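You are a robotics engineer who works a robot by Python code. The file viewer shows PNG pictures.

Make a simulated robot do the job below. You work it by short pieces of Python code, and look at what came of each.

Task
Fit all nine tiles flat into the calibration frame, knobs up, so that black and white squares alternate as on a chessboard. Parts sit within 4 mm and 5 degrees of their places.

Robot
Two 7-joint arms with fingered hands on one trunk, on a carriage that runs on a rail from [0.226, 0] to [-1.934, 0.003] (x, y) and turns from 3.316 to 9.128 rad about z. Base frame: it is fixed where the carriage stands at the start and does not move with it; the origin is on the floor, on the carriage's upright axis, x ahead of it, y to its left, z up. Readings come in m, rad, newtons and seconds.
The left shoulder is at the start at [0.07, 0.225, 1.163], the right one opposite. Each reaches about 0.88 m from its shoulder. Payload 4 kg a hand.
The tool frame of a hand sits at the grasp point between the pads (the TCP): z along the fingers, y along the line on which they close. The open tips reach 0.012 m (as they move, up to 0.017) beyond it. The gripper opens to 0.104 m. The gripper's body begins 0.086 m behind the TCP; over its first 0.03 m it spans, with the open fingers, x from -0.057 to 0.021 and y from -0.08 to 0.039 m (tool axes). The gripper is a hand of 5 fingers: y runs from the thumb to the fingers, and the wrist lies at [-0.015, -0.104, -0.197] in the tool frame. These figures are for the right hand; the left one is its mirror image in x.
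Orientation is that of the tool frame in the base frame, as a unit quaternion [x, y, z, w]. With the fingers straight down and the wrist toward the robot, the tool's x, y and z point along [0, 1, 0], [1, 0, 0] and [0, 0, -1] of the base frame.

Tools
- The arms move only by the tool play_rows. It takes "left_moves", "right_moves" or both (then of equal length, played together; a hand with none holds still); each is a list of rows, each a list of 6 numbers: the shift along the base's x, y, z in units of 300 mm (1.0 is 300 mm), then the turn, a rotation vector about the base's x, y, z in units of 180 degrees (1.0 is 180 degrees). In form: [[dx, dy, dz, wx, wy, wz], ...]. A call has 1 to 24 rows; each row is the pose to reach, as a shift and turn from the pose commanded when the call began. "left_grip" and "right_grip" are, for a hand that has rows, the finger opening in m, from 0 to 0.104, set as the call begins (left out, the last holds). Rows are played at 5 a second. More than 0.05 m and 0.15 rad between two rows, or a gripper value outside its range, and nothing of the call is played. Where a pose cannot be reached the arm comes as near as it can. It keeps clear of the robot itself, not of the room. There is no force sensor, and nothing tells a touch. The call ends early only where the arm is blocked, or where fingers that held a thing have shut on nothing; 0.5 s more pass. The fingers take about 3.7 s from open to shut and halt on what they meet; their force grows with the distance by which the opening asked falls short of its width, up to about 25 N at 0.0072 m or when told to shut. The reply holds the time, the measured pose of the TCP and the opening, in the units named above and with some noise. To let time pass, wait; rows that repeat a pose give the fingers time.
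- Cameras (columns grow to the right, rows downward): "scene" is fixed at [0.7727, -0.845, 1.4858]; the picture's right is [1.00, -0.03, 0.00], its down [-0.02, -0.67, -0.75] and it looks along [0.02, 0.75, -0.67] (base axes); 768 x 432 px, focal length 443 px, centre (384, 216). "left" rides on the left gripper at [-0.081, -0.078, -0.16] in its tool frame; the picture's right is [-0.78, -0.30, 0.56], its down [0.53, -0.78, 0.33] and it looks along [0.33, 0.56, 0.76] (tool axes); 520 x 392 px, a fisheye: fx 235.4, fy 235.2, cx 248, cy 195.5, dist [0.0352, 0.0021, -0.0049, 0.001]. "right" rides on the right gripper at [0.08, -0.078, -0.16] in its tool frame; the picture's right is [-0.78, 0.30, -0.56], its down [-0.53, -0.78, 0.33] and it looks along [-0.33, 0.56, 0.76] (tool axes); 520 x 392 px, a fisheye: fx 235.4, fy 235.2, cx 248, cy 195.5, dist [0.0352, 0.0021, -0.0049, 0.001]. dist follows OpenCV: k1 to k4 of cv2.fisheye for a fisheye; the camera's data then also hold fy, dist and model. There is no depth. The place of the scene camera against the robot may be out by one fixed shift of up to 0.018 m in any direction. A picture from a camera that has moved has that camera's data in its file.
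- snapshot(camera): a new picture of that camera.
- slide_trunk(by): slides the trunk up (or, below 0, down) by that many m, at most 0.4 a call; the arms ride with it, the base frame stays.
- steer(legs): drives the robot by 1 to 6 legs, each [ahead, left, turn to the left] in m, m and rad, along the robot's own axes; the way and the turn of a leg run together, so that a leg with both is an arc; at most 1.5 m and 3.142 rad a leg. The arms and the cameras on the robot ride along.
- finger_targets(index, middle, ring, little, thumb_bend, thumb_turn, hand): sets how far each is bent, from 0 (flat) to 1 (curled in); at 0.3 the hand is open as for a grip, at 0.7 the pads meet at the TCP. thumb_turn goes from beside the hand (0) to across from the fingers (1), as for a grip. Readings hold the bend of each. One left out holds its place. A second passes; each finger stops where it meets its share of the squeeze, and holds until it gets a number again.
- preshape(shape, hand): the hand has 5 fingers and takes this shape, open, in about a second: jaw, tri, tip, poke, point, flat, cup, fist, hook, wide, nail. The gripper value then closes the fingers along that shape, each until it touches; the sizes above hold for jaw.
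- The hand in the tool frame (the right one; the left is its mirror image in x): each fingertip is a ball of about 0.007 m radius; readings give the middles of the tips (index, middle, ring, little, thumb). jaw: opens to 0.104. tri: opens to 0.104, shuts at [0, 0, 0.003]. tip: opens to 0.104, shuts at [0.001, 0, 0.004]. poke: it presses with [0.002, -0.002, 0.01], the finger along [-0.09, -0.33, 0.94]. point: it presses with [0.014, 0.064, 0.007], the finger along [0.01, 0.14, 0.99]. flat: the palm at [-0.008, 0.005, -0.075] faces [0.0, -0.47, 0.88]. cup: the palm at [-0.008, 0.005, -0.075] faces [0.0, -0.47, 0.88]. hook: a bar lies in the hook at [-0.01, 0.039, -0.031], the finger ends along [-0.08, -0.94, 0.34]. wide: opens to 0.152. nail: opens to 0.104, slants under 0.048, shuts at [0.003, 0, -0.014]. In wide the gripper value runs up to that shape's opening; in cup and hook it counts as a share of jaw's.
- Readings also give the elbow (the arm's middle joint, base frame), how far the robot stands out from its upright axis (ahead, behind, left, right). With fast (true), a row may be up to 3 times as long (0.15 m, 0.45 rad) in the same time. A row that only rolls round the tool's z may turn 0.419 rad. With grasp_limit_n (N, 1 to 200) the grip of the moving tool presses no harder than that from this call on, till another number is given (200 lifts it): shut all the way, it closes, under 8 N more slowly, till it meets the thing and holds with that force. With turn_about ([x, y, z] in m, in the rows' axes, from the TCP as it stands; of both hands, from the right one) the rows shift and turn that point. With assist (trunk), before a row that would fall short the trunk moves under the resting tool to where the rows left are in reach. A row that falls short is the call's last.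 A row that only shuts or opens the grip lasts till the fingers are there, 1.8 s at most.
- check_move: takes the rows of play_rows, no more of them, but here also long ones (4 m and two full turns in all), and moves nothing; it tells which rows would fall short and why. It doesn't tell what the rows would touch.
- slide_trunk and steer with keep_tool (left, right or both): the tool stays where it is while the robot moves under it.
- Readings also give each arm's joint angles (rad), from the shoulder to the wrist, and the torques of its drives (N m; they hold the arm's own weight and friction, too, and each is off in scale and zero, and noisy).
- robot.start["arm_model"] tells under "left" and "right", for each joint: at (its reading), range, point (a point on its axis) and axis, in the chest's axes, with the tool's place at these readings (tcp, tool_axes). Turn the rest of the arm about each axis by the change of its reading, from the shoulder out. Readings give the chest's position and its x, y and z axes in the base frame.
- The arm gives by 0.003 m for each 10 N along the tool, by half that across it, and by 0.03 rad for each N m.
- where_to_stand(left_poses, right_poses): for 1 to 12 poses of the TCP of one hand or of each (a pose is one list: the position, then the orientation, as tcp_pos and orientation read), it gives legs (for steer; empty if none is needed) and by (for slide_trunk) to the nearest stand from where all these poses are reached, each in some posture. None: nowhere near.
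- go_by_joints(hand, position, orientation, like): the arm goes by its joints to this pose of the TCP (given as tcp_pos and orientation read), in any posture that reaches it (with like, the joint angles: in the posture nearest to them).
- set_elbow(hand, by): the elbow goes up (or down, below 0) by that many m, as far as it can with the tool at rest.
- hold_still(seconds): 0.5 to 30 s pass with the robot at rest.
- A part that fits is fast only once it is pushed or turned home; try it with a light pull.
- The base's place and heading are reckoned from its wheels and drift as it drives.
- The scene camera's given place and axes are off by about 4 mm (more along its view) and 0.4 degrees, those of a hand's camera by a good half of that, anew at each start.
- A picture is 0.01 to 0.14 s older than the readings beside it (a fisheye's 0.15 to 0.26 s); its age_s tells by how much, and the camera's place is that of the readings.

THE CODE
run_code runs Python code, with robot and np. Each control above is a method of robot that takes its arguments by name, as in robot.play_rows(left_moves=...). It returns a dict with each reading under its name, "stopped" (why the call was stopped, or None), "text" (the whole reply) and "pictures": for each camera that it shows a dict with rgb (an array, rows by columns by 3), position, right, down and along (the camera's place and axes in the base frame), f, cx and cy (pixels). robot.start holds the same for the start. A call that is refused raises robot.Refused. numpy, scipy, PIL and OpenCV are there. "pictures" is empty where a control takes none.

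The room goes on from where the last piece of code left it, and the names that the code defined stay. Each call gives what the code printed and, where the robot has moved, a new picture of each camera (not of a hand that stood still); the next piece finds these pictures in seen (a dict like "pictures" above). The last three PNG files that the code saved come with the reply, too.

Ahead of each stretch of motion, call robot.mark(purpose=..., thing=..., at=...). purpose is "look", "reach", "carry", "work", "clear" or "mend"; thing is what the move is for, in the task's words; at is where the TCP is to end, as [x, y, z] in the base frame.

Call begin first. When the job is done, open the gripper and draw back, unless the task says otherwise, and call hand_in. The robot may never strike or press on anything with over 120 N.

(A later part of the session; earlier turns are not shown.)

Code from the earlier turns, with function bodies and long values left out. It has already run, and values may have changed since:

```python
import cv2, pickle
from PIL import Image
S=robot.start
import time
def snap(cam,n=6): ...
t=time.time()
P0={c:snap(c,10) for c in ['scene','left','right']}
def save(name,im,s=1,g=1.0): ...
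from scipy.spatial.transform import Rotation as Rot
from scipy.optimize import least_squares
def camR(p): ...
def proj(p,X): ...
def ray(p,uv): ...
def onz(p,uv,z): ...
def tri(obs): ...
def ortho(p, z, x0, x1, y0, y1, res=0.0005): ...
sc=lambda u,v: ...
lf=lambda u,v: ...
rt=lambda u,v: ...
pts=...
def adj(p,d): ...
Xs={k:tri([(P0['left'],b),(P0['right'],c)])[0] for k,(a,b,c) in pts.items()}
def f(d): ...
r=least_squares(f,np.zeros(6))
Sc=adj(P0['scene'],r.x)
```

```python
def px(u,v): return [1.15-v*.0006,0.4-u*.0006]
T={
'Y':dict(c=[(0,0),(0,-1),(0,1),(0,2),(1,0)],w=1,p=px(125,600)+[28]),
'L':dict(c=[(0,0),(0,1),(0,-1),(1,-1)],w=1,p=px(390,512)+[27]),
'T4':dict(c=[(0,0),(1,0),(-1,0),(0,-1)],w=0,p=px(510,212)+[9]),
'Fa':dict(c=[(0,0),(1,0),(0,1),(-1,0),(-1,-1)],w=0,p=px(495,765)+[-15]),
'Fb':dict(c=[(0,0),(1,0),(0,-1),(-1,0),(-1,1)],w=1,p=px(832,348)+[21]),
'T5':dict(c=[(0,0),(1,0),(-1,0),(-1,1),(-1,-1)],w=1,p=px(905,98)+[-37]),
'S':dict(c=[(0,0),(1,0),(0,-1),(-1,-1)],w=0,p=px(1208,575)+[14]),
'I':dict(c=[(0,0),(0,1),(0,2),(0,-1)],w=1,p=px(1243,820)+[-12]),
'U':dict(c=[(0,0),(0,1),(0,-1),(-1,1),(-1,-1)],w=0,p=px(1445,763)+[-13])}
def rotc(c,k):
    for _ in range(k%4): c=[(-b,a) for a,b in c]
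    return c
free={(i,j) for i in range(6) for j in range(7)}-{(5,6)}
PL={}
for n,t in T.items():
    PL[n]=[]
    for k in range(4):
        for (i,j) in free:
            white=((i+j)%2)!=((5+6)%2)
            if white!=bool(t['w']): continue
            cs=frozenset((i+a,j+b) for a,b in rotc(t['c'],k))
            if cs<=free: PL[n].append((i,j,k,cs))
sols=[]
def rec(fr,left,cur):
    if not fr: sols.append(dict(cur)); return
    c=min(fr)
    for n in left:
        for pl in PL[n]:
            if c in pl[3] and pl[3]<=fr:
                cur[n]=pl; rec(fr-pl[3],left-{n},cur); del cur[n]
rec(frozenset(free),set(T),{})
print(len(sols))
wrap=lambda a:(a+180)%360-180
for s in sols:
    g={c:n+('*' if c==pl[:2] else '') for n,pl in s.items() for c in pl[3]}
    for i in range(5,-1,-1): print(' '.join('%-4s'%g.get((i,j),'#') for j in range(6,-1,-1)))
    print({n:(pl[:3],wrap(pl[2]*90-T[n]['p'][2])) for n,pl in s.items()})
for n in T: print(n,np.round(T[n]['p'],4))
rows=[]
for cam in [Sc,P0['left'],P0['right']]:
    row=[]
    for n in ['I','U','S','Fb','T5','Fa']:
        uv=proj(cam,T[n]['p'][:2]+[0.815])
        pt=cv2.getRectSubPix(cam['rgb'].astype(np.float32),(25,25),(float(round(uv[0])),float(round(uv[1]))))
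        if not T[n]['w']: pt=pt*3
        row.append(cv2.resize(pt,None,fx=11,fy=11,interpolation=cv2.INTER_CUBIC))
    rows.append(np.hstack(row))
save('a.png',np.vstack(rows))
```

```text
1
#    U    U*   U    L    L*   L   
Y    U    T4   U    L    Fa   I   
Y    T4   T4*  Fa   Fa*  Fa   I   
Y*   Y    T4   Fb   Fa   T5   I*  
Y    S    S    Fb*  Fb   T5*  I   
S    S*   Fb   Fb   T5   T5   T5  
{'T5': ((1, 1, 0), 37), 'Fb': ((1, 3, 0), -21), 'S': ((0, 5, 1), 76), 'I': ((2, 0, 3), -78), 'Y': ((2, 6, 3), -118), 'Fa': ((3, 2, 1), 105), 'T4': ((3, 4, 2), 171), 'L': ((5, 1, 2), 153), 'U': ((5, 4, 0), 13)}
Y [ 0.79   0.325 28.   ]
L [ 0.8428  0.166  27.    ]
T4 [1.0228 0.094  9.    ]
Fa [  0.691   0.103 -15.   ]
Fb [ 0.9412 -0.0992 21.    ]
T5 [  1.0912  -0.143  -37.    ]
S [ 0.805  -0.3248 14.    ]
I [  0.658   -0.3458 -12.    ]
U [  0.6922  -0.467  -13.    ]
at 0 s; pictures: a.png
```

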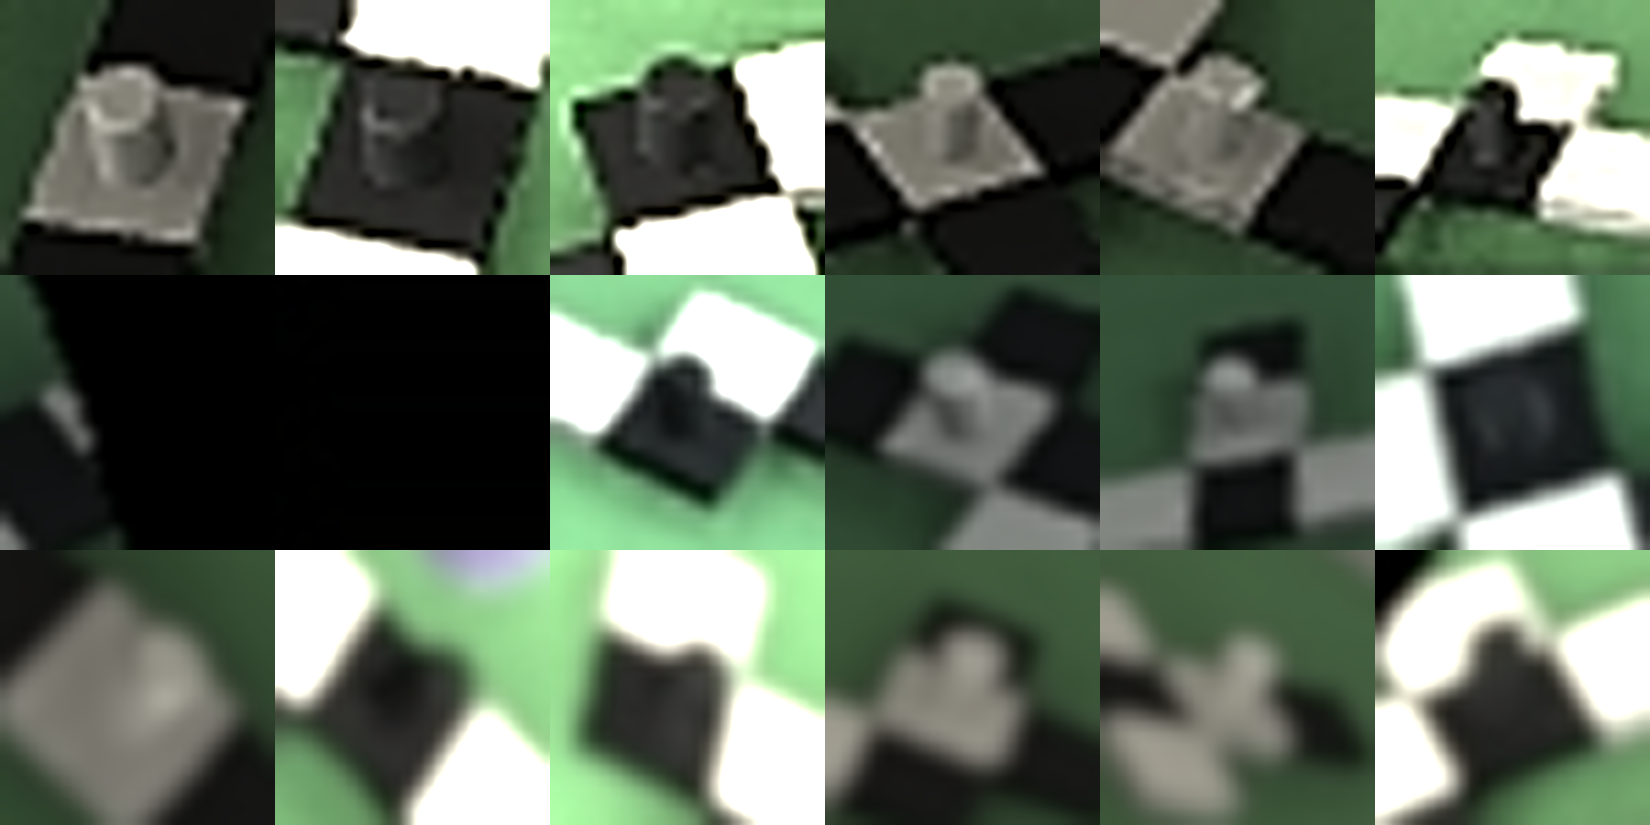

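```python
import os
print(os.cpu_count())
SOL={n:pl[:3] for n,pl in sols[0].items()}
AM={h:{k:np.array(v,float) for k,v in S['arm_model'][h].items()} for h in ['left','right']}
def rodr(a,t):
    K=np.array([[0,-a[2],a[1]],[a[2],0,-a[0]],[-a[1],a[0],0]]); return np.eye(3)+np.sin(t)*K+(1-np.cos(t))*K@K
for h in AM: AM[h]['axis']/=np.linalg.norm(AM[h]['axis'],axis=1,keepdims=True)
def fk(h,q):
    m=AM[h]; R=np.eye(3); t=np.zeros(3); ax=[];pt=[]
    for i in range(7):
        a=m['axis'][i]; p=m['point'][i]
        ax.append(R@a); pt.append(R@p+t)
        Ri=rodr(a,q[i]-m['at'][i]); t=R@(p-Ri@p)+t; R=R@Ri
    P=R@m['tcp']+t; Rt=R@m['tool_axes'].T
    ax=np.array(ax);pt=np.array(pt)
    J=np.vstack([np.cross(ax,P-pt).T,ax.T])
    return P,Rt,J,pt
R0=np.array([[0,1,0],[1,0,0],[0,0,-1.]])
def Rz(d): return Rot.from_euler('z',d,degrees=True).as_matrix()
def Ry(y): return Rz(y)@R0
def ik(h,P,R,q0,it=60,null=0.3):
    m=AM[h]; lo,hi=m['range'].T; q=np.array(q0,float); mid=(lo+hi)/2; hw=(hi-lo)/2
    for i in range(it):
        p,r,J,_=fk(h,q); e=np.r_[P-p,0.3*Rot.from_matrix(R@r.T).as_rotvec()]; J=J.copy(); J[3:]*=.3
        Ji=J.T@np.linalg.inv(J@J.T+1e-4*np.eye(6))
        dq=Ji@e+(np.eye(7)-Ji@J)@(-((q-mid)/hw)**7)*null*(i<it-8)
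        n=np.abs(dq).max()
        if n>.3: dq*=.3/n
        q=np.clip(q+dq,lo+.03,hi-.03)
    p,r,J,pt=fk(h,q); err=np.linalg.norm(np.r_[P-p,0.3*Rot.from_matrix(R@r.T).as_rotvec()])
    return q,err,np.min(np.minimum(q-lo,hi-q)),pt
FC=np.array([0.7385,-0.0825])
def tgt0(n): i,j,k=SOL[n]; return FC+np.array([i-2.5,j-3])*.03
def yawscan(h,xy,chest,z=0.825):
    out={}
    y0=-40 if h=='left' else 40
    P=np.r_[xy,z]-chest
    qs,e,mg,pt=ik(h,P,Ry(y0),AM[h]['at'])
    for sg in (1,-1):
        q=qs
        for y in range(y0,y0+sg*200,sg*10):
            q,e,mg,pt=ik(h,P,Ry(y),q,20)
            out[y]=(e,mg,pt[3]+chest,q)
    return out
def rng(o):
    ys=sorted(y for y in o if o[y][0]<1e-3 and o[y][1]>0.06); seg=[]
    for y in ys:
        if seg and y-seg[-1][1]==10: seg[-1][1]=y
        else: seg.append([y,y])
    return seg
t=time.time()
for chest in [np.array([0.22,0,1.162]),np.array([0.22,0,1.28])]:
    print(chest)
    for n in T:
        print(n,wrap(SOL[n][2]*90-T[n]['p'][2]),{h:(rng(yawscan(h,T[n]['p'][:2],chest)),rng(yawscan(h,tgt0(n),chest))) for h in ['left','right']})
print(time.time()-t)
```

```text
2
[0.22  0.    1.162]
Y -118 {'left': ([[-180, 130]], [[-230, 80]]), 'right': ([], [[-150, 60]])}
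L 153 {'left': ([[-140, 140]], [[-110, 30]]), 'right': ([[-10, 50]], [[-150, 40]])}
T4 171 {'left': ([[-20, 10]], [[-180, 100]]), 'right': ([], [[-150, 60]])}
Fa 105 {'left': ([[-230, 80]], [[-150, 60]]), 'right': ([[-70, 70]], [[-150, 50]])}
Fb -21 {'left': ([[-50, 10]], [[-230, 80]]), 'right': ([[-70, 30]], [[-150, 60]])}
T5 37 {'left': ([], [[-170, 50]]), 'right': ([], [[-150, 50]])}
S 76 {'left': ([], [[-230, 70]]), 'right': ([[-150, 20], [190, 230]], [[-150, 70]])}
I -78 {'left': ([], [[-140, 30]]), 'right': ([[-150, 20]], [[-150, 50], [210, 230]])}
U 13 {'left': ([], [[-130, 80]]), 'right': ([[-110, 10], [170, 230]], [[-130, 50], [230, 230]])}
[0.22 0.   1.28]
Y -118 {'left': ([[-140, 150]], [[-210, 70]]), 'right': ([], [[-150, 70]])}
L 153 {'left': ([[-110, 110]], [[-90, 20]]), 'right': ([[10, 40]], [[-130, 40]])}
T4 171 {'left': ([], [[-150, 80]]), 'right': ([], [[-150, 60]])}
Fa 105 {'left': ([[-230, 90]], [[-130, 50]]), 'right': ([[-60, 70]], [[-150, 50]])}
Fb -21 {'left': ([], [[-180, 60]]), 'right': ([[-50, 20]], [[-150, -10], [30, 70]])}
T5 37 {'left': ([], [[-150, 40]]), 'right': ([], [[-150, -20], [30, 60]])}
S 76 {'left': ([], [[-230, 60]]), 'right': ([[-150, 20]], [[-150, 0], [40, 80]])}
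I -78 {'left': ([], [[-120, 20]]), 'right': ([[-150, -50], [10, 30]], [[-150, -20], [20, 50]])}
U 13 {'left': ([], [[-110, 60]]), 'right': ([[-150, 10]], [[-100, 50]])}
14.523727178573608
at 0 s; pictures: none, as the robot has not moved
```

```python
GEO=dict(pitch=0.03,g=0.0005,h=0.006,kr=0.006,kh=0.02)
_rs=np.random.RandomState(0)
def tile_poly(cells,pitch,g):
    cs=set(cells); E={}
    for (i,j) in cs:
        if (i,j-1) not in cs: E[(2*i-1,2*j-1)]=(2*i+1,2*j-1)
        if (i+1,j) not in cs: E[(2*i+1,2*j-1)]=(2*i+1,2*j+1)
        if (i,j+1) not in cs: E[(2*i+1,2*j+1)]=(2*i-1,2*j+1)
        if (i-1,j) not in cs: E[(2*i-1,2*j+1)]=(2*i-1,2*j-1)
    s=min(E); L=[s]
    while E[L[-1]]!=s: L.append(E[L[-1]])
    L=np.array(L)/2.; out=[];own=[]
    for k in range(len(L)):
        a=L[k]-L[k-1]; b=L[(k+1)%len(L)]-L[k]; na=np.array([-a[1],a[0]]); nb=np.array([-b[1],b[0]])
        out.append(L[k]*pitch+g*(na if np.allclose(a,b) else na+nb))
        own.append(tuple(np.round(L[k]+b/2+nb/2).astype(int)))
    return np.array(out),own
def cover(uv,poly,w):
    # soft coverage of a convex polygon (pixel coords)
    e=np.roll(poly,-1,0)-poly; A=np.sum(poly[:,0]*e[:,1]-poly[:,1]*e[:,0]); sg=1 if A>0 else -1
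    U,V=uv; out=np.zeros((len(V),len(U)),np.float32)
    i0,i1=np.searchsorted(U,[poly[:,0].min()-w,poly[:,0].max()+w]); j0,j1=np.searchsorted(V,[poly[:,1].min()-w,poly[:,1].max()+w])
    if i1<=i0 or j1<=j0: return out
    u=U[None,i0:i1]; v=V[j0:j1,None]; c=np.ones((j1-j0,i1-i0))
    for p,d in zip(poly,e):
        n=np.hypot(*d)
        if n<1e-6: continue
        c=np.minimum(c,sg*(d[0]*(v-p[1])-d[1]*(u-p[0]))/(n*w)+.5)
    out[j0:j1,i0:i1]=np.clip(c,0,1); return out
def tile_faces(n,G,o):
    # faces in the tile frame (top at z=0), back to front; o: camera in tile frame
    t=T[n]; cs=set(t['c']); P,own=tile_poly(t['c'],G['pitch'],G['g']); h=G['h']; F=[]
    col=lambda c:'W' if ((c[0]+c[1])%2==0)==bool(t['w']) else 'B'
    sd=[]
    for k in range(len(P)):
        a=P[k]; b=P[(k+1)%len(P)]; d=b-a; nn=np.array([d[1],-d[0]]); nn/=np.linalg.norm(nn)
        if nn@(o[:2]-a)>0:
            ai=a-nn*.002; bi=b-nn*.002
            sd.append((-np.linalg.norm((a+b)/2-o[:2]),col(own[k])+'s%d'%(abs(nn[0])>.5),np.array([[*a,0],[*a,-h],[*b,-h],[*b,0],[*bi,0],[*ai,0]])))
    sd.sort(key=lambda s:s[0]); F=[(s[1],s[2],0) for s in sd]
    p=G['pitch']; g=G['g']
    for c in t['c']:
        i,j=c; x0=(i-.5)*p+g*((i-1,j) not in cs); x1=(i+.5)*p-g*((i+1,j) not in cs); y0=(j-.5)*p+g*((i,j-1) not in cs); y1=(j+.5)*p-g*((i,j+1) not in cs)
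        F.append((col(c)+'t'+(str(c) if col(c)=='W' else ''),np.array([[x0,y0,0],[x1,y0,0],[x1,y1,0],[x0,y1,0]]),1))
    an=np.linspace(0,2*np.pi,16,endpoint=False); C=np.c_[np.cos(an),np.sin(an)]*G['kr']*1.013
    F.append(('ks',np.r_[np.c_[C,0*an],np.c_[C,0*an+G['kh']]],2)); F.append(('kt',np.c_[C,0*an+G['kh']],2))
    return F
def hull(q):
    idx=cv2.convexHull(q.astype(np.float32),returnPoints=False)[:,0]; return q[idx]
def layers(p,n,R,t,G,box,sig,ss=2):
    u0,u1,v0,v1=box; U=u0-.5+(np.arange((u1-u0)*ss)+.5)/ss; V=v0-.5+(np.arange((v1-v0)*ss)+.5)/ss
    o=R.T@(p['position']-t); Ls={}; F=tile_faces(n,G,o)
    Q=proj(p,np.vstack([f[1] for f in F])@R.T+t); k=0; C=[]
    for lab,X,ty in F:
        C.append(cover((U,V),hull(Q[k:k+len(X)]),1/ss)); k+=len(X)
    def paint(items):
        tot=np.clip(sum(c for l,c in items),0,1)
        for l in Ls: Ls[l]*=1-tot
        for l,c in items: Ls[l]=Ls.get(l,0)+c
    for f,c in zip(F,C):
        if f[2]==0: paint([(f[0],c)])
    paint([(f[0],c) for f,c in zip(F,C) if f[2]==1])
    for f,c in zip(F,C):
        if f[2]==2: paint([(f[0],c)])
    return {l:cv2.resize(cv2.GaussianBlur(c,(0,0),sig*ss),(u1-u0,v1-v0),interpolation=cv2.INTER_AREA) for l,c in Ls.items()}
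def poseRt(x): return Rot.from_rotvec(np.radians([x[4],x[5],0])).as_matrix()@Rz(x[3]),np.array(x[:3])
GAM=1.0
class TileObs:
    def __init__(s,p,n,R,t,sig,mask=None,band=3,gam=None):
        s.p=p;s.n=n;s.sig=sig
        Q=proj(p,np.vstack([f[1] for f in tile_faces(n,GEO,R.T@(p['position']-t))])@R.T+t); H,W=p['rgb'].shape[:2]
        s.box=b=(max(0,int(Q[:,0].min())-8),min(W,int(Q[:,0].max())+10),max(0,int(Q[:,1].min())-8),min(H,int(Q[:,1].max())+10))
        s.raw=p['rgb'][b[2]:b[3],b[0]:b[1]].astype(float); s.gam=gam or GAM
        s.im=128*(s.raw/128)**s.gam
        tot=sum(layers(p,n,R,t,GEO,b,0.3).values())
        s.m=cv2.dilate((tot>.5).astype(np.uint8),cv2.getStructuringElement(cv2.MORPH_ELLIPSE,(2*band+1,2*band+1)))>0
        if mask is not None: s.m&=mask[b[2]:b[3],b[0]:b[1]]
        yy,xx=np.mgrid[:s.m.shape[0],:s.m.shape[1]]; s.xx=(xx/xx.max()-.5)[s.m]; s.yy=(yy/yy.max()-.5)[s.m]
    def res(s,R,t,G=None,p=None,sig=None):
        L=layers(p or s.p,s.n,R,t,G or GEO,s.box,sig or s.sig); tot=sum(L.values()); bg=(1-tot)[s.m]
        A=np.stack([c[s.m] for c in L.values()]+[bg,bg*s.xx,bg*s.yy],1).astype(float); y=s.im[s.m]
        labs=list(L); Rg=[]
        for i,l in enumerate(labs):   # keep thin side faces near the colour of the tops
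            if l[:2] in('Bs','Ws'):
                js=[j for j,m in enumerate(labs) if m[:2]==l[0]+'t']; r=np.zeros(A.shape[1]); r[i]=1; r[js]=-.7/len(js); Rg.append(r*1.5)
        Rg=np.array(Rg).reshape(-1,A.shape[1])
        co=np.linalg.solve(A.T@A+Rg.T@Rg+1e-4*np.eye(A.shape[1]),A.T@y); s.fit=A@co; s.co=dict(zip(labs,co.round()))
        return (s.fit-y).ravel()
    def view(s,z=6):
        f=np.zeros_like(s.im); f[s.m]=s.fit; d=np.full_like(f,128); d[s.m]=128+3*(s.fit-s.im[s.m])
        return cv2.resize(np.hstack([s.im*1.3,f*1.3,d]).astype(np.float32),None,fx=z,fy=z,interpolation=cv2.INTER_NEAREST)
def gn(fun,x,step,it=8,hub=8.,prior=None):
    x=np.array(x,float); step=np.array(step,float); idx=np.nonzero(step)[0]
    for k in range(it):
        r=fun(x); J=np.stack([fun(x+step*(np.arange(len(x))==i))-r for i in idx],1)
        w=1/(1+(r/hub)**2); H=J.T@(J*w[:,None]); g=J.T@(w*r)
        if prior is not None:
            pw=(step/np.array(prior[1]))[idx]*prior[2]; H=H+np.diag(pw**2); g=g+pw*((x-prior[0])/np.array(prior[1]))[idx]*prior[2]
        d=-np.linalg.solve(H+1e-6*np.eye(len(idx)),g); d=np.clip(d,-25,25); x[idx]+=d*step[idx]
        if np.abs(d).max()<.15: break
    r=fun(x); sd=np.zeros(len(x)); sd[idx]=np.sqrt(np.diag(np.linalg.inv(H+1e-6*np.eye(len(idx)))))*step[idx]*np.sqrt(np.mean(r**2))*4
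    return x,np.sqrt(np.mean(r**2)),sd
def stack(ims):
    W=max(i.shape[1] for i in ims); return np.vstack([np.pad(i,((0,4),(0,W-i.shape[1]),(0,0))) for i in ims])
np.set_printoptions(suppress=True,linewidth=170,precision=4)
t0=time.time(); V=[]
for cam,p,n in [('left',P0['left'],'Fa'),('left',P0['left'],'Fb'),('left',P0['left'],'L'),('right',P0['right'],'I'),('right',P0['right'],'S'),('scene',Sc,'I'),('scene',Sc,'S'),('scene',Sc,'U')]:
  for gam in (2.2,1.0):
    x=np.r_[T[n]['p'][:2],0.807,T[n]['p'][2],0,0,0.0005,0.006,0.006,0.02,{'left':.7,'right':1.1,'scene':.3}[cam]]
    for rep in range(2):
        ob=TileObs(p,n,*poseRt(x),x[10],gam=gam)
        x,e,sd=gn(lambda x:ob.res(*poseRt(x),dict(pitch=.03,g=x[6],h=x[7],kr=x[8],kh=x[9]),sig=max(x[10],.1)),x,[1e-4,1e-4,2e-4*rep,.1,0,0,5e-5*rep,1e-4*rep,1e-4*rep,2e-4*rep,.02*rep*(cam!='scene')],it=12)
    print(cam,n,gam,x,round(e,1))
  V.append(ob.view(4))
save('a.png',stack(V)); print(time.time()-t0)
```

```text
left Fa 2.2 [  0.6867   0.1026   0.8174 -16.8434   0.       0.       0.0009   0.002    0.0082   0.0187   0.5721] 3.4
left Fa 1.0 [  0.6889   0.1024   0.8116 -16.3846   0.       0.      -0.0001   0.0019   0.0045   0.0247   0.6554] 4.1
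left Fb 2.2 [ 0.9413 -0.1011  0.8087 21.1208  0.      0.      0.0004  0.0067  0.0066  0.0157  0.4822] 8.7
left Fb 1.0 [ 0.9382 -0.1     0.8125 21.1815  0.      0.      0.0003  0.0064  0.0073  0.0151  0.5792] 6.5
left L 2.2 [ 0.8362  0.1629  0.8203 27.6262  0.      0.      0.0013  0.0074  0.006   0.0162  0.5445] 4.0
left L 1.0 [ 0.8366  0.163   0.819  27.4465  0.      0.      0.0008  0.0053  0.0065  0.0169  0.63  ] 4.3
right I 2.2 [  0.657   -0.3463   0.8094 -12.8192   0.       0.       0.0006   0.0057   0.0064   0.0156   0.9179] 7.2
right I 1.0 [  0.6569  -0.3468   0.8088 -12.8473   0.       0.      -0.0002   0.0049   0.0066   0.0168   1.0107] 5.3
right S 2.2 [ 0.7961 -0.3229  0.818  14.1057  0.      0.      0.0018  0.0078  0.0057  0.0161  0.9703] 4.7
right S 1.0 [ 0.8065 -0.3242  0.8067 13.4732  0.      0.     -0.0003  0.0038  0.0049  0.0243  1.0849] 4.2
scene I 2.2 [  0.6548  -0.3389   0.8005 -12.7143   0.       0.      -0.       0.0065   0.0055   0.018    0.3   ] 22.3
scene I 1.0 [  0.655   -0.3393   0.8009 -12.367    0.       0.      -0.0001   0.0058   0.0062   0.0171   0.3   ] 12.8
scene S 2.2 [ 0.8035 -0.3208  0.8067 15.054   0.      0.      0.0003  0.006   0.006   0.0168  0.3   ] 17.9
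scene S 1.0 [ 0.8036 -0.3206  0.8066 15.1668  0.      0.      0.0002  0.0057  0.0061  0.0162  0.3   ] 12.7
scene U 2.2 [  0.6902  -0.4621   0.8016 -13.3006   0.       0.      -0.0001   0.0058   0.0062   0.0175   0.3   ] 13.8
scene U 1.0 [  0.6907  -0.4641   0.8052 -13.3938   0.       0.       0.0001   0.0059   0.0067   0.0152   0.3   ] 9.5
7.302866220474243
at 0 s; pictures: none, as the robot has not moved
```

View /workdir/runs/start0/a.png

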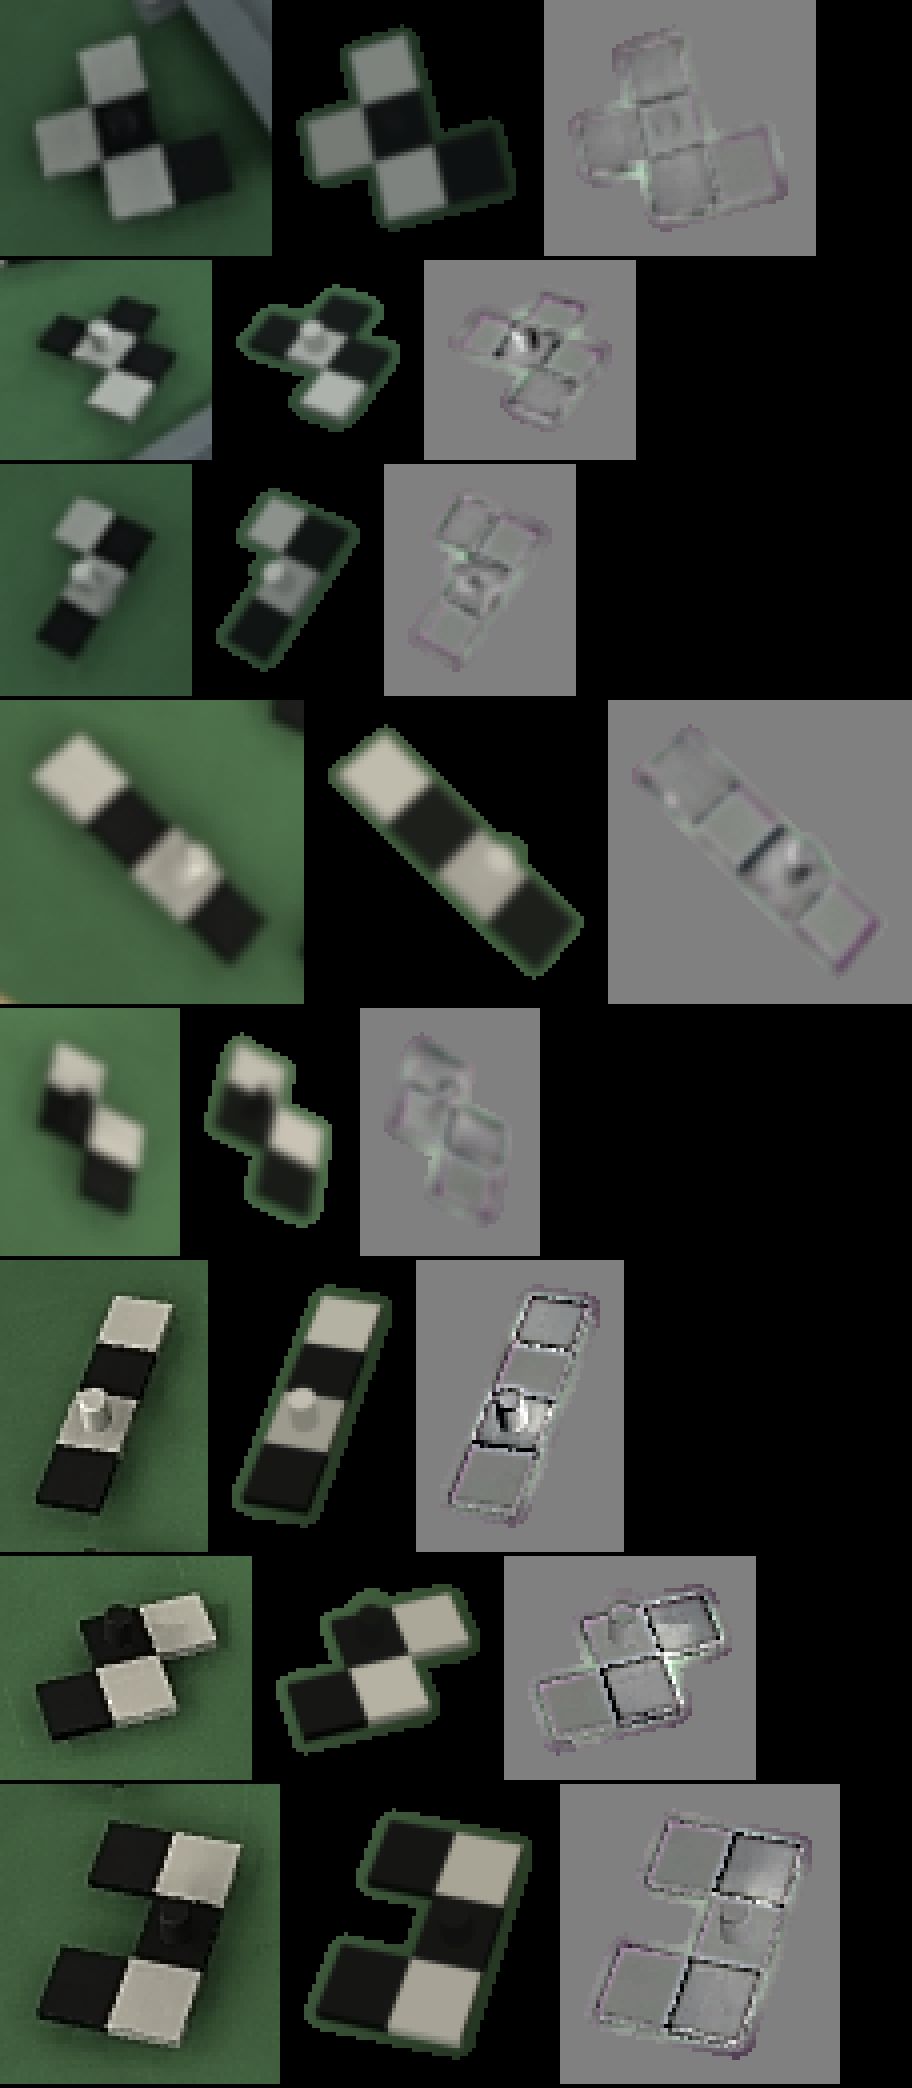

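```python
def _res(s,R,t,G=None,p=None,sig=None,rawspace=True):
    G=G or GEO; p=p or s.p
    L=layers(p,s.n,R,t,G,s.box,sig or s.sig); tot=sum(L.values()); bg=(1-tot)[s.m]
    sc_=p['f']/np.linalg.norm(p['position']-t)
    ex=[bg,bg*s.xx,bg*s.yy]
    for r_ in (0.005,0.012):
        hl=cv2.GaussianBlur(tot,(0,0),r_*sc_)[s.m]; ex.append(bg*hl)
    if T[s.n]['w']:
        kk=L['ks']+L['kt']
        for r_ in (0.003,0.008): ex.append((L['Wt(0, 0)']*cv2.GaussianBlur(kk,(0,0),r_*sc_))[s.m])
    for l in L:
        if l[:2]=='Wt' or l=='ks': ex+= [L[l][s.m]*s.xx,L[l][s.m]*s.yy]
    A=np.stack([c[s.m] for c in L.values()]+ex,1).astype(float); y=s.im[s.m]
    wt=((s.raw[s.m].mean(1)+8)/128)**(1-s.gam)/s.gam
    labs=list(L); Rg=[]
    for i,l in enumerate(labs):
        if l[:2] in('Bs','Ws'):
            js=[j for j,m in enumerate(labs) if m[:2]==l[0]+'t' and L[m][s.m].sum()>3]
            if js:
                mk=sum(L[labs[j]][s.m] for j in js)>.9
                if mk.any(): r=-A[mk].mean(0)*.7**s.gam; r[i]+=1; Rg.append(r*1.5*wt[mk].mean())
    Rg=np.array(Rg).reshape(-1,A.shape[1]); Aw=A*wt[:,None]
    co=np.linalg.solve(Aw.T@Aw+Rg.T@Rg+1e-5*np.eye(A.shape[1]),Aw.T@(y*wt[:,None])); s.fit=A@co
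    return ((s.fit-y)*wt[:,None]).ravel()
TileObs.res=_res
def _view(s,z=6):
    f=np.zeros_like(s.im); f[s.m]=128*(np.clip(s.fit,0,None)/128)**(1/s.gam); d=np.full_like(f,128); d[s.m]=128+4*(f-s.raw)[s.m]
    return cv2.resize(np.hstack([s.raw*1.3,f*1.3,d]).astype(np.float32),None,fx=z,fy=z,interpolation=cv2.INTER_NEAREST)
TileObs.view=_view
V=[]
for cam,p,n in [('left',P0['left'],'Fa'),('left',P0['left'],'Fb'),('left',P0['left'],'L'),('left',P0['left'],'T4'),('right',P0['right'],'I'),('right',P0['right'],'S')]:
  for gam in (2.2,1.6,1.0):
    x=np.r_[T[n]['p'][:2],0.807,T[n]['p'][2],0,0,0.0005,0.006,0.006,0.016,{'left':.6,'right':1.0,'scene':.3}[cam]]
    for rep in range(2):
        ob=TileObs(p,n,*poseRt(x),x[10],gam=gam)
        x,e,sd=gn(lambda x:ob.res(*poseRt(x),dict(pitch=.03,g=x[6],h=x[7],kr=x[8],kh=x[9]),sig=max(x[10],.1)),x,[1e-4,1e-4,2e-4*rep,.1,0,0,5e-5*rep,1e-4*rep,1e-4*rep,2e-4*rep,.02*rep*(cam!='scene')],it=12)
    print(cam,n,gam,x,round(e,2))
    if gam==2.2 and n in('Fa','I','L'): V.append(ob.view(5))
save('fit1.png',stack(V))
```

```text
left Fa 2.2 [  0.6881   0.1027   0.8138 -16.7421   0.       0.       0.0007   0.0063   0.0058   0.0096   0.5424] 2.61
left Fa 1.6 [  0.6889   0.1026   0.8114 -16.5985   0.       0.       0.0003   0.004    0.0057   0.0104   0.6062] 2.66
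left Fa 1.0 [  0.6895   0.1024   0.8097 -16.4094   0.       0.      -0.0002   0.0012   0.0057   0.0164   0.6406] 3.31
left Fb 2.2 [ 0.9421 -0.1013  0.808  21.0695  0.      0.      0.0004  0.007   0.0058  0.0168  0.5059] 2.79
left Fb 1.6 [ 0.942  -0.1014  0.8081 21.048   0.      0.      0.0002  0.0065  0.0063  0.0163  0.58  ] 3.02
left Fb 1.0 [ 0.9405 -0.1009  0.8101 21.1578  0.      0.      0.0002  0.0061  0.0066  0.0163  0.6129] 4.29
left L 2.2 [ 0.8436  0.1649  0.8104 27.5976  0.      0.      0.0005  0.0078  0.0058  0.0164  0.5646] 2.55
left L 1.6 [ 0.8394  0.1639  0.8159 27.3496  0.      0.      0.0008  0.0071  0.0061  0.0164  0.6223] 2.69
left L 1.0 [ 0.8375  0.1633  0.8179 27.2962  0.      0.      0.0008  0.0057  0.0063  0.0172  0.684 ] 3.3
left T4 2.2 [1.0208 0.0916 0.8109 9.774  0.     0.     0.0005 0.0064 0.0066 0.0162 0.5628] 2.84
left T4 1.6 [ 1.0312  0.0916  0.8017  9.7765  0.      0.     -0.0001  0.0058  0.0064  0.0164  0.6275] 2.8
left T4 1.0 [ 1.0279  0.0918  0.805   9.7749  0.      0.     -0.0001  0.0058  0.0052  0.0166  0.6647] 3.4
right I 2.2 [  0.6573  -0.3463   0.809  -12.7634   0.       0.       0.0006   0.0061   0.0049   0.0184   0.9017] 2.24
right I 1.6 [  0.6579  -0.3465   0.8077 -12.8542   0.       0.       0.0002   0.0052   0.0047   0.0195   1.011 ] 2.28
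right I 1.0 [  0.6588  -0.3469   0.8056 -12.7978   0.       0.      -0.0004   0.0045   0.0048   0.0203   1.0911] 3.35
right S 2.2 [ 0.8095 -0.3249  0.805  14.3954  0.      0.      0.0006  0.008   0.0062  0.0157  0.955 ] 1.96
right S 1.6 [ 0.8084 -0.3247  0.8055 14.2217  0.      0.      0.0002  0.0064  0.0056  0.0164  1.0353] 2.18
right S 1.0 [ 0.8125 -0.3253  0.8006 13.9575  0.      0.     -0.0006  0.0047  0.0052  0.0169  1.0837] 3.49
at 0 s; pictures: fit1.png
```

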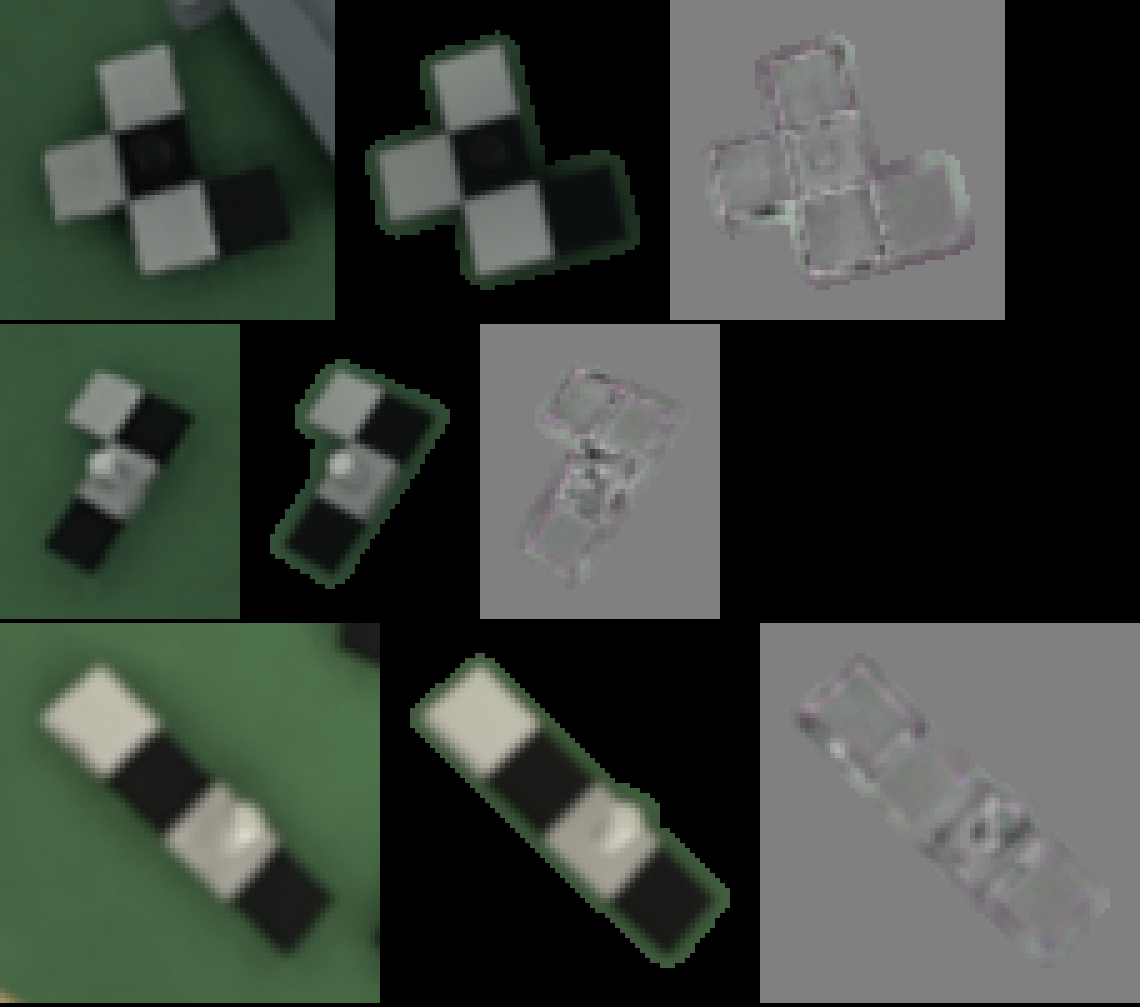

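```python
from scipy.ndimage import map_coordinates, gaussian_filter1d
GAM=2.05; GEO.update(g=0.0005,h=0.0065,kr=0.006,kh=0.016); SIG=dict(left=.57,right=.95,scene=.15)
_cnt=[0]
def show(im,s=1,g=1.):
    _cnt[0]+=1; save('v%d.png'%_cnt[0],im,s,g)
def fit_tile(p,cam,n,x0,free=(1,1,0,1,0,0),mask=None,reps=2,band=3):
    x=np.array(x0,float); st=np.array([1e-4,1e-4,1e-4,.1,.15,.15])*np.array(free)
    for rep in range(reps):
        ob=TileObs(p,n,*poseRt(x),SIG[cam],mask=mask,gam=1.3 if cam=='scene' else None,band=band)
        x,e,sd=gn(lambda x:ob.res(*poseRt(x)),x,st*([1,1,0,1,0,0] if rep==0 and reps>1 else 1),it=12,hub=20 if rep==0 and reps>1 else 6)
    return x,e,sd,ob
def cellpts(n,x):
    R,t=poseRt(x); return np.c_[np.array(T[n]['c'])*.03,np.zeros(len(T[n]['c']))]@R.T+t
OBS0=[]
for cam,p,ns in [('left',P0['left'],['Fa','Fb','L','T4','T5','S']),('right',P0['right'],['I','S','U','Fb','T5','L']),('scene',Sc,list(T))]:
    for n in ns:
        x,e,sd,ob=fit_tile(p,cam,n,np.r_[T[n]['p'][:2],0.808,T[n]['p'][2],0,0],(1,1,1,1,0,0))
        OBS0.append((cam,n,proj(p,cellpts(n,x)))); print(cam,n,x[:4],round(e,1))
# frame: cx,cy,ztop,yaw,inner half x,inner half y,rim
FR=np.array([0.7385,-0.0825,0.816,0,0.0905,0.1055,0.022])
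def frame_pt(F,kind,side,s,off=0):
    a,b=F[4]+F[6]*kind,F[5]+F[6]*kind; s=np.asarray(s,float); off=np.asarray(off,float)
    s,off=np.broadcast_arrays(s,off)
    xy={0:(a+off,s),1:(s,b+off),2:(-a-off,s),3:(s,-b-off)}[side]
    return np.stack([xy[0],xy[1],0*s],-1)@Rz(F[3]).T+F[:3]
def strips(p,F,w=0.012,res=0.0002):
    out=[]
    for side in range(4):
        s=np.arange(-.12,.12,res*1.5)[None,:]; off=np.arange(-w,F[6]+w,res*1.5)[:,None]
        uv=proj(p,frame_pt(F,0,side,s,off)).astype(np.float32)
        im=cv2.remap(p['rgb'].astype(np.float32),uv[...,0],uv[...,1],cv2.INTER_CUBIC)*1.7
        for o in (0,F[6]): im[np.argmin(abs(off[:,0]-o)),::12]=[255,0,0]
        out.append(im)
    return stack(out)
show(np.hstack([strips(P0['left'],FR),strips(P0['right'],FR)])); show(strips(Sc,FR)*1.3)
```

```text
left Fa [  0.6887   0.1027   0.8121 -16.6728] 2.6
left Fb [ 0.9417 -0.1011  0.8085 20.9678] 2.9
left L [ 0.843   0.1648  0.8112 27.5405] 2.6
left T4 [1.0195 0.0916 0.8123 9.7752] 2.9
left T5 [  1.0892  -0.1426   0.812  -37.4748] 3.6
left S [ 0.8066 -0.3275  0.8077 13.8027] 3.5
right I [  0.6576  -0.3464   0.8088 -12.6255] 2.5
right S [ 0.8076 -0.3246  0.8066 14.2614] 2.0
right U [  0.6923  -0.4673   0.8079 -13.945 ] 2.1
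right Fb [ 0.9418 -0.0985  0.808  20.5771] 2.1
right T5 [  1.0893  -0.1421   0.8097 -37.8018] 2.4
right L [ 0.8424  0.1645  0.8108 27.7132] 2.5
scene Y [ 0.7894  0.3307  0.806  28.9289] 7.4
scene L [ 0.841   0.171   0.8073 28.1393] 6.8
scene T4 [ 1.0177  0.0922  0.8126 10.2753] 8.3
scene Fa [  0.6876   0.1052   0.809  -16.2046] 8.2
scene Fb [ 0.9381 -0.0965  0.8095 21.0728] 8.4
scene T5 [  1.0883  -0.1391   0.8106 -37.2932] 10.2
scene S [ 0.8033 -0.3254  0.813  14.8876] 9.2
scene I [  0.6565  -0.3457   0.8093 -12.3029] 8.7
scene U [  0.6915  -0.4674   0.8113 -13.3033] 7.0
at 0 s; pictures: v1.png, v2.png
```

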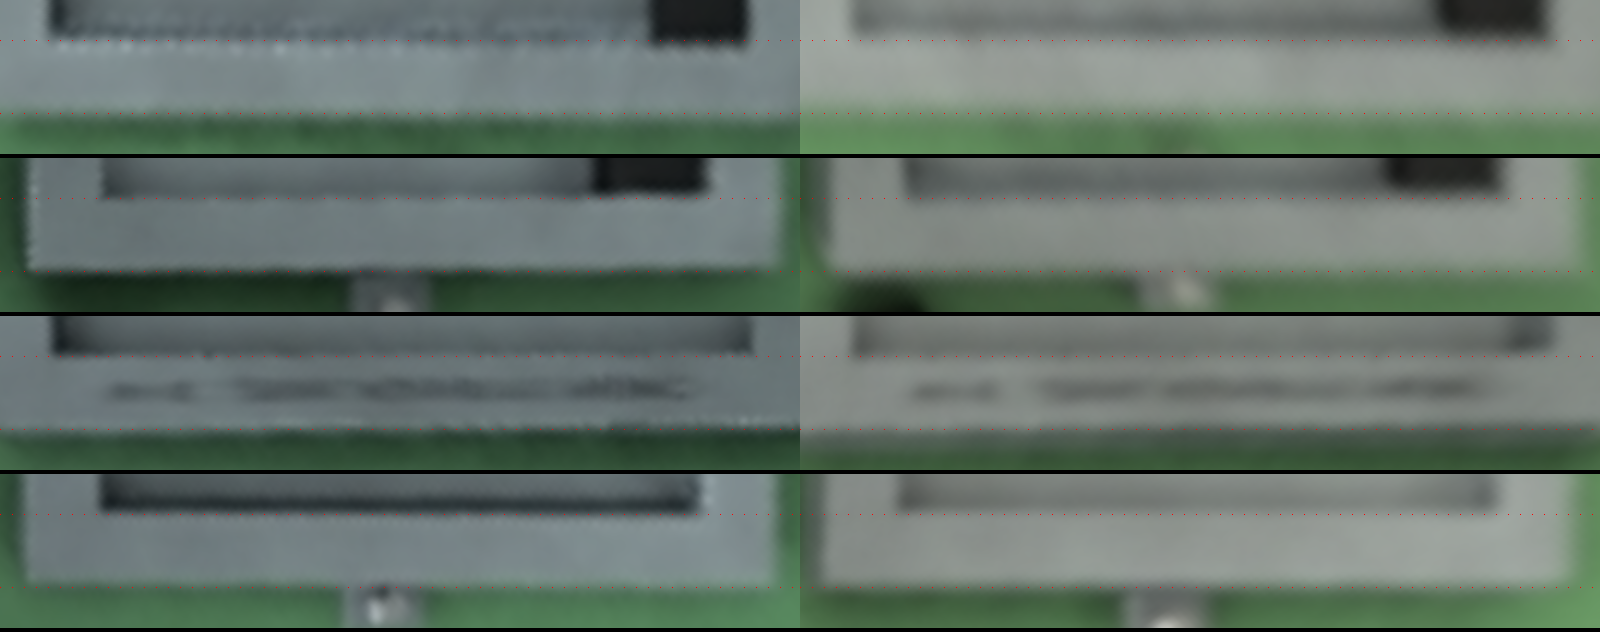

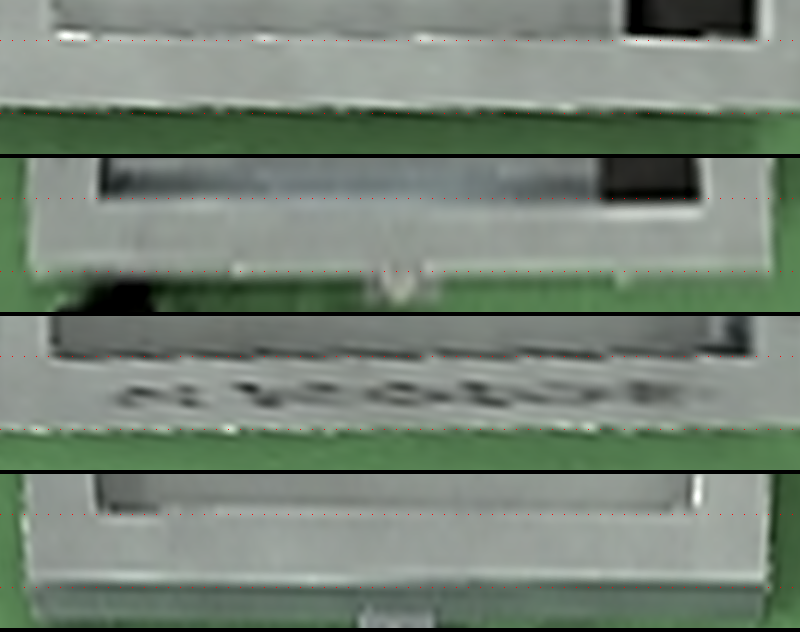

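```python
def frame_edges(p,cam,F,mask=None,seg=0.02,win=0.003,skip=(),mincon=4):
    g=1.3 if cam=='scene' else GAM
    lin=((p['rgb'].astype(float)/128)**g)@np.array([.4,.3,.3]); out=[]; H,W=lin.shape
    for kind in (0,1):
        for side in range(4):
            if (kind,side) in skip: continue
            Lh=(F[5] if side%2==0 else F[4])+kind*F[6]-0.006; ns=int(2*Lh/seg); eds=np.linspace(-Lh,Lh,ns+1)
            for a,b in zip(eds[:-1],eds[1:]):
                if kind==1 and side%2==1 and a<.02 and b>-.02: continue
                off=np.arange(-win-.003,win+.003,1e-4); s=np.linspace(a,b,30)
                uv=proj(p,frame_pt(F,kind,side,s[None,:],off[:,None]))
                if uv.min()<2 or uv[...,0].max()>W-3 or uv[...,1].max()>H-3: continue
                if 'dist' in p and np.hypot(uv[...,0]-p['cx'],uv[...,1]-p['cy']).max()>262: continue
                if mask is not None and not mask[uv[...,1].round().astype(int),uv[...,0].round().astype(int)].all(): continue
                pr=map_coordinates(lin,[uv[...,1],uv[...,0]],order=1).mean(1)
                tn=uv[0,-1]-uv[0,0]; tn/=np.linalg.norm(tn); dn=(uv[-1,15]-uv[0,15])/(len(off)-1); pps=abs(tn[0]*dn[1]-tn[1]*dn[0])
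                d=gaussian_filter1d(pr,.45/pps,order=1)*(1 if kind==0 else -1); ok=np.abs(off)<=win
                i=np.argmax(np.where(ok,d,-9))
                if not(ok[i-1] and ok[i+1]): continue
                con=d[i]/pps*128*pr[i]**(1/g-1)/g
                if con<mincon: continue
                o=off[i]+1e-4*(d[i-1]-d[i+1])/(2*(d[i-1]-2*d[i]+d[i+1]))
                out.append((kind,side,(a+b)/2,*proj(p,frame_pt(F,kind,side,(a+b)/2,o)),con,o))
    return np.array(out).reshape(-1,7)
def frame_res(p,F,E):
    r=np.zeros(len(E))
    for kind in (0,1):
        for side in range(4):
            m=(E[:,0]==kind)&(E[:,1]==side)
            if not m.any(): continue
            a=proj(p,frame_pt(F,kind,side,E[m,2])); t=proj(p,frame_pt(F,kind,side,E[m,2]+1e-3))-a; n=np.c_[-t[:,1],t[:,0]]; n/=np.linalg.norm(n,axis=1,keepdims=True)
            n*=np.sign(np.sum(n*(proj(p,frame_pt(F,kind,side,E[m,2],1e-3))-a),1))[:,None]
            r[m]=np.sum((E[m,3:5]-a)*n,1)
    return r
E0={'left':frame_edges(P0['left'],'left',FR),'right':frame_edges(P0['right'],'right',FR),'scene':frame_edges(Sc,'scene',FR)}
NS=list(T); CN=['left','right','scene']
def unp(x): return {c:x[6*i:6*i+6] for i,c in enumerate(CN)},x[18:25],x[25],{n:np.r_[x[26+3*i:28+3*i],x[25],x[28+3*i],0,0] for i,n in enumerate(NS)}
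def fb(x):
    D,F,z,X=unp(x); Q={c:adj(P0[c],D[c]) for c in CN}; r=[]
    for c,n,uv in OBS0: r.append((proj(Q[c],cellpts(n,X[n]))-uv).ravel()/.15)
    for c in CN:
        r.append(frame_res(Q[c],F,E0[c])/.4); r.append(D[c]/(np.r_[[.01]*3,[.005]*3] if c=='scene' else np.r_[[.0017]*3,[.003]*3]))
    return np.concatenate(r)
x0=np.r_[np.zeros(18),FR,0.808,np.ravel([T[n]['p'] for n in NS])]
r=least_squares(fb,x0,x_scale='jac',loss='soft_l1'); D0,FR,ZT,X0=unp(r.x)
print(D0,FR,ZT); 
for n in NS: print(n,X0[n])
Q={c:adj(P0[c],D0[c]) for c in CN}
for c,n,uv in OBS0: print(c,n,(proj(Q[c],cellpts(n,X0[n]))-uv).mean(0).round(2),end='; ')
for c in CN:
    rr=frame_res(Q[c],FR,E0[c]); print('\n',c,[(k,s,np.median(rr[(E0[c][:,0]==k)&(E0[c][:,1]==s)]).round(2)) for k in (0,1) for s in range(4)])
```

```text
{'left': array([ 0.0007,  0.0004, -0.0009, -0.0023,  0.003 ,  0.0005]), 'right': array([-0.0009, -0.0003,  0.0011, -0.0033,  0.0005,  0.0007]), 'scene': array([ 0.0034, -0.0042, -0.0055, -0.0052, -0.0042, -0.0015])} [ 0.7382 -0.0829  0.8155 -0.2833  0.0907  0.1054  0.0214] 0.8097441878170443
Y [ 0.7904  0.3207  0.8097 28.6958  0.      0.    ]
L [ 0.8418  0.1641  0.8097 27.7337  0.      0.    ]
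T4 [1.0192 0.0913 0.8097 9.8988 0.     0.    ]
Fa [  0.6885   0.1022   0.8097 -16.5959   0.       0.    ]
Fb [ 0.9386 -0.1003  0.8097 20.8509  0.      0.    ]
T5 [  1.0888  -0.1429   0.8097 -37.5116   0.       0.    ]
S [ 0.8042 -0.3254  0.8097 14.4391  0.      0.    ]
I [  0.6567  -0.3477   0.8097 -12.44     0.       0.    ]
U [  0.6913  -0.4685   0.8097 -13.5767   0.       0.    ]
left Fa [-0.02  0.  ]; left Fb [-0.01 -0.02]; left L [0.05 0.02]; left T4 [-0.01 -0.02]; left T5 [-0.01  0.04]; left S [0.03 0.02]; right I [-0. -0.]; right S [-0.06  0.07]; right U [ 0.04 -0.02]; right Fb [0.02 0.  ]; right T5 [ 0.01 -0.01]; right L [-0.   -0.01]; scene Y [ 0. -0.]; scene L [ 0.04 -0.05]; scene T4 [-0.02 -0.  ]; scene Fa [-0.01  0.03]; scene Fb [-0.02 -0.02]; scene T5 [0.   0.02]; scene S [0.08 0.  ]; scene I [-0.    0.01]; scene U [-0.03 -0.02]; 
 left [(0, 0, np.float64(-0.05)), (0, 1, np.float64(0.1)), (0, 2, np.float64(-0.09)), (0, 3, np.float64(0.03)), (1, 0, np.float64(-0.02)), (1, 1, np.float64(-0.15)), (1, 2, np.float64(0.15)), (1, 3, np.float64(-0.12))]

 right [(0, 0, np.float64(0.01)), (0, 1, np.float64(0.01)), (0, 2, np.float64(0.12)), (0, 3, np.float64(-0.03)), (1, 0, np.float64(0.03)), (1, 1, np.float64(0.01)), (1, 2, np.float64(-0.13)), (1, 3, np.float64(0.06))]

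 scene [(0, 0, np.float64(-0.17)), (0, 1, np.float64(-0.13)), (0, 2, np.float64(-0.01)), (0, 3, np.float64(-0.04)), (1, 0, np.float64(0.05)), (1, 1, np.float64(0.09)), (1, 2, np.float64(-0.04)), (1, 3, np.float64(-0.03))]
at 0 s; pictures: none, as the robot has not moved
```

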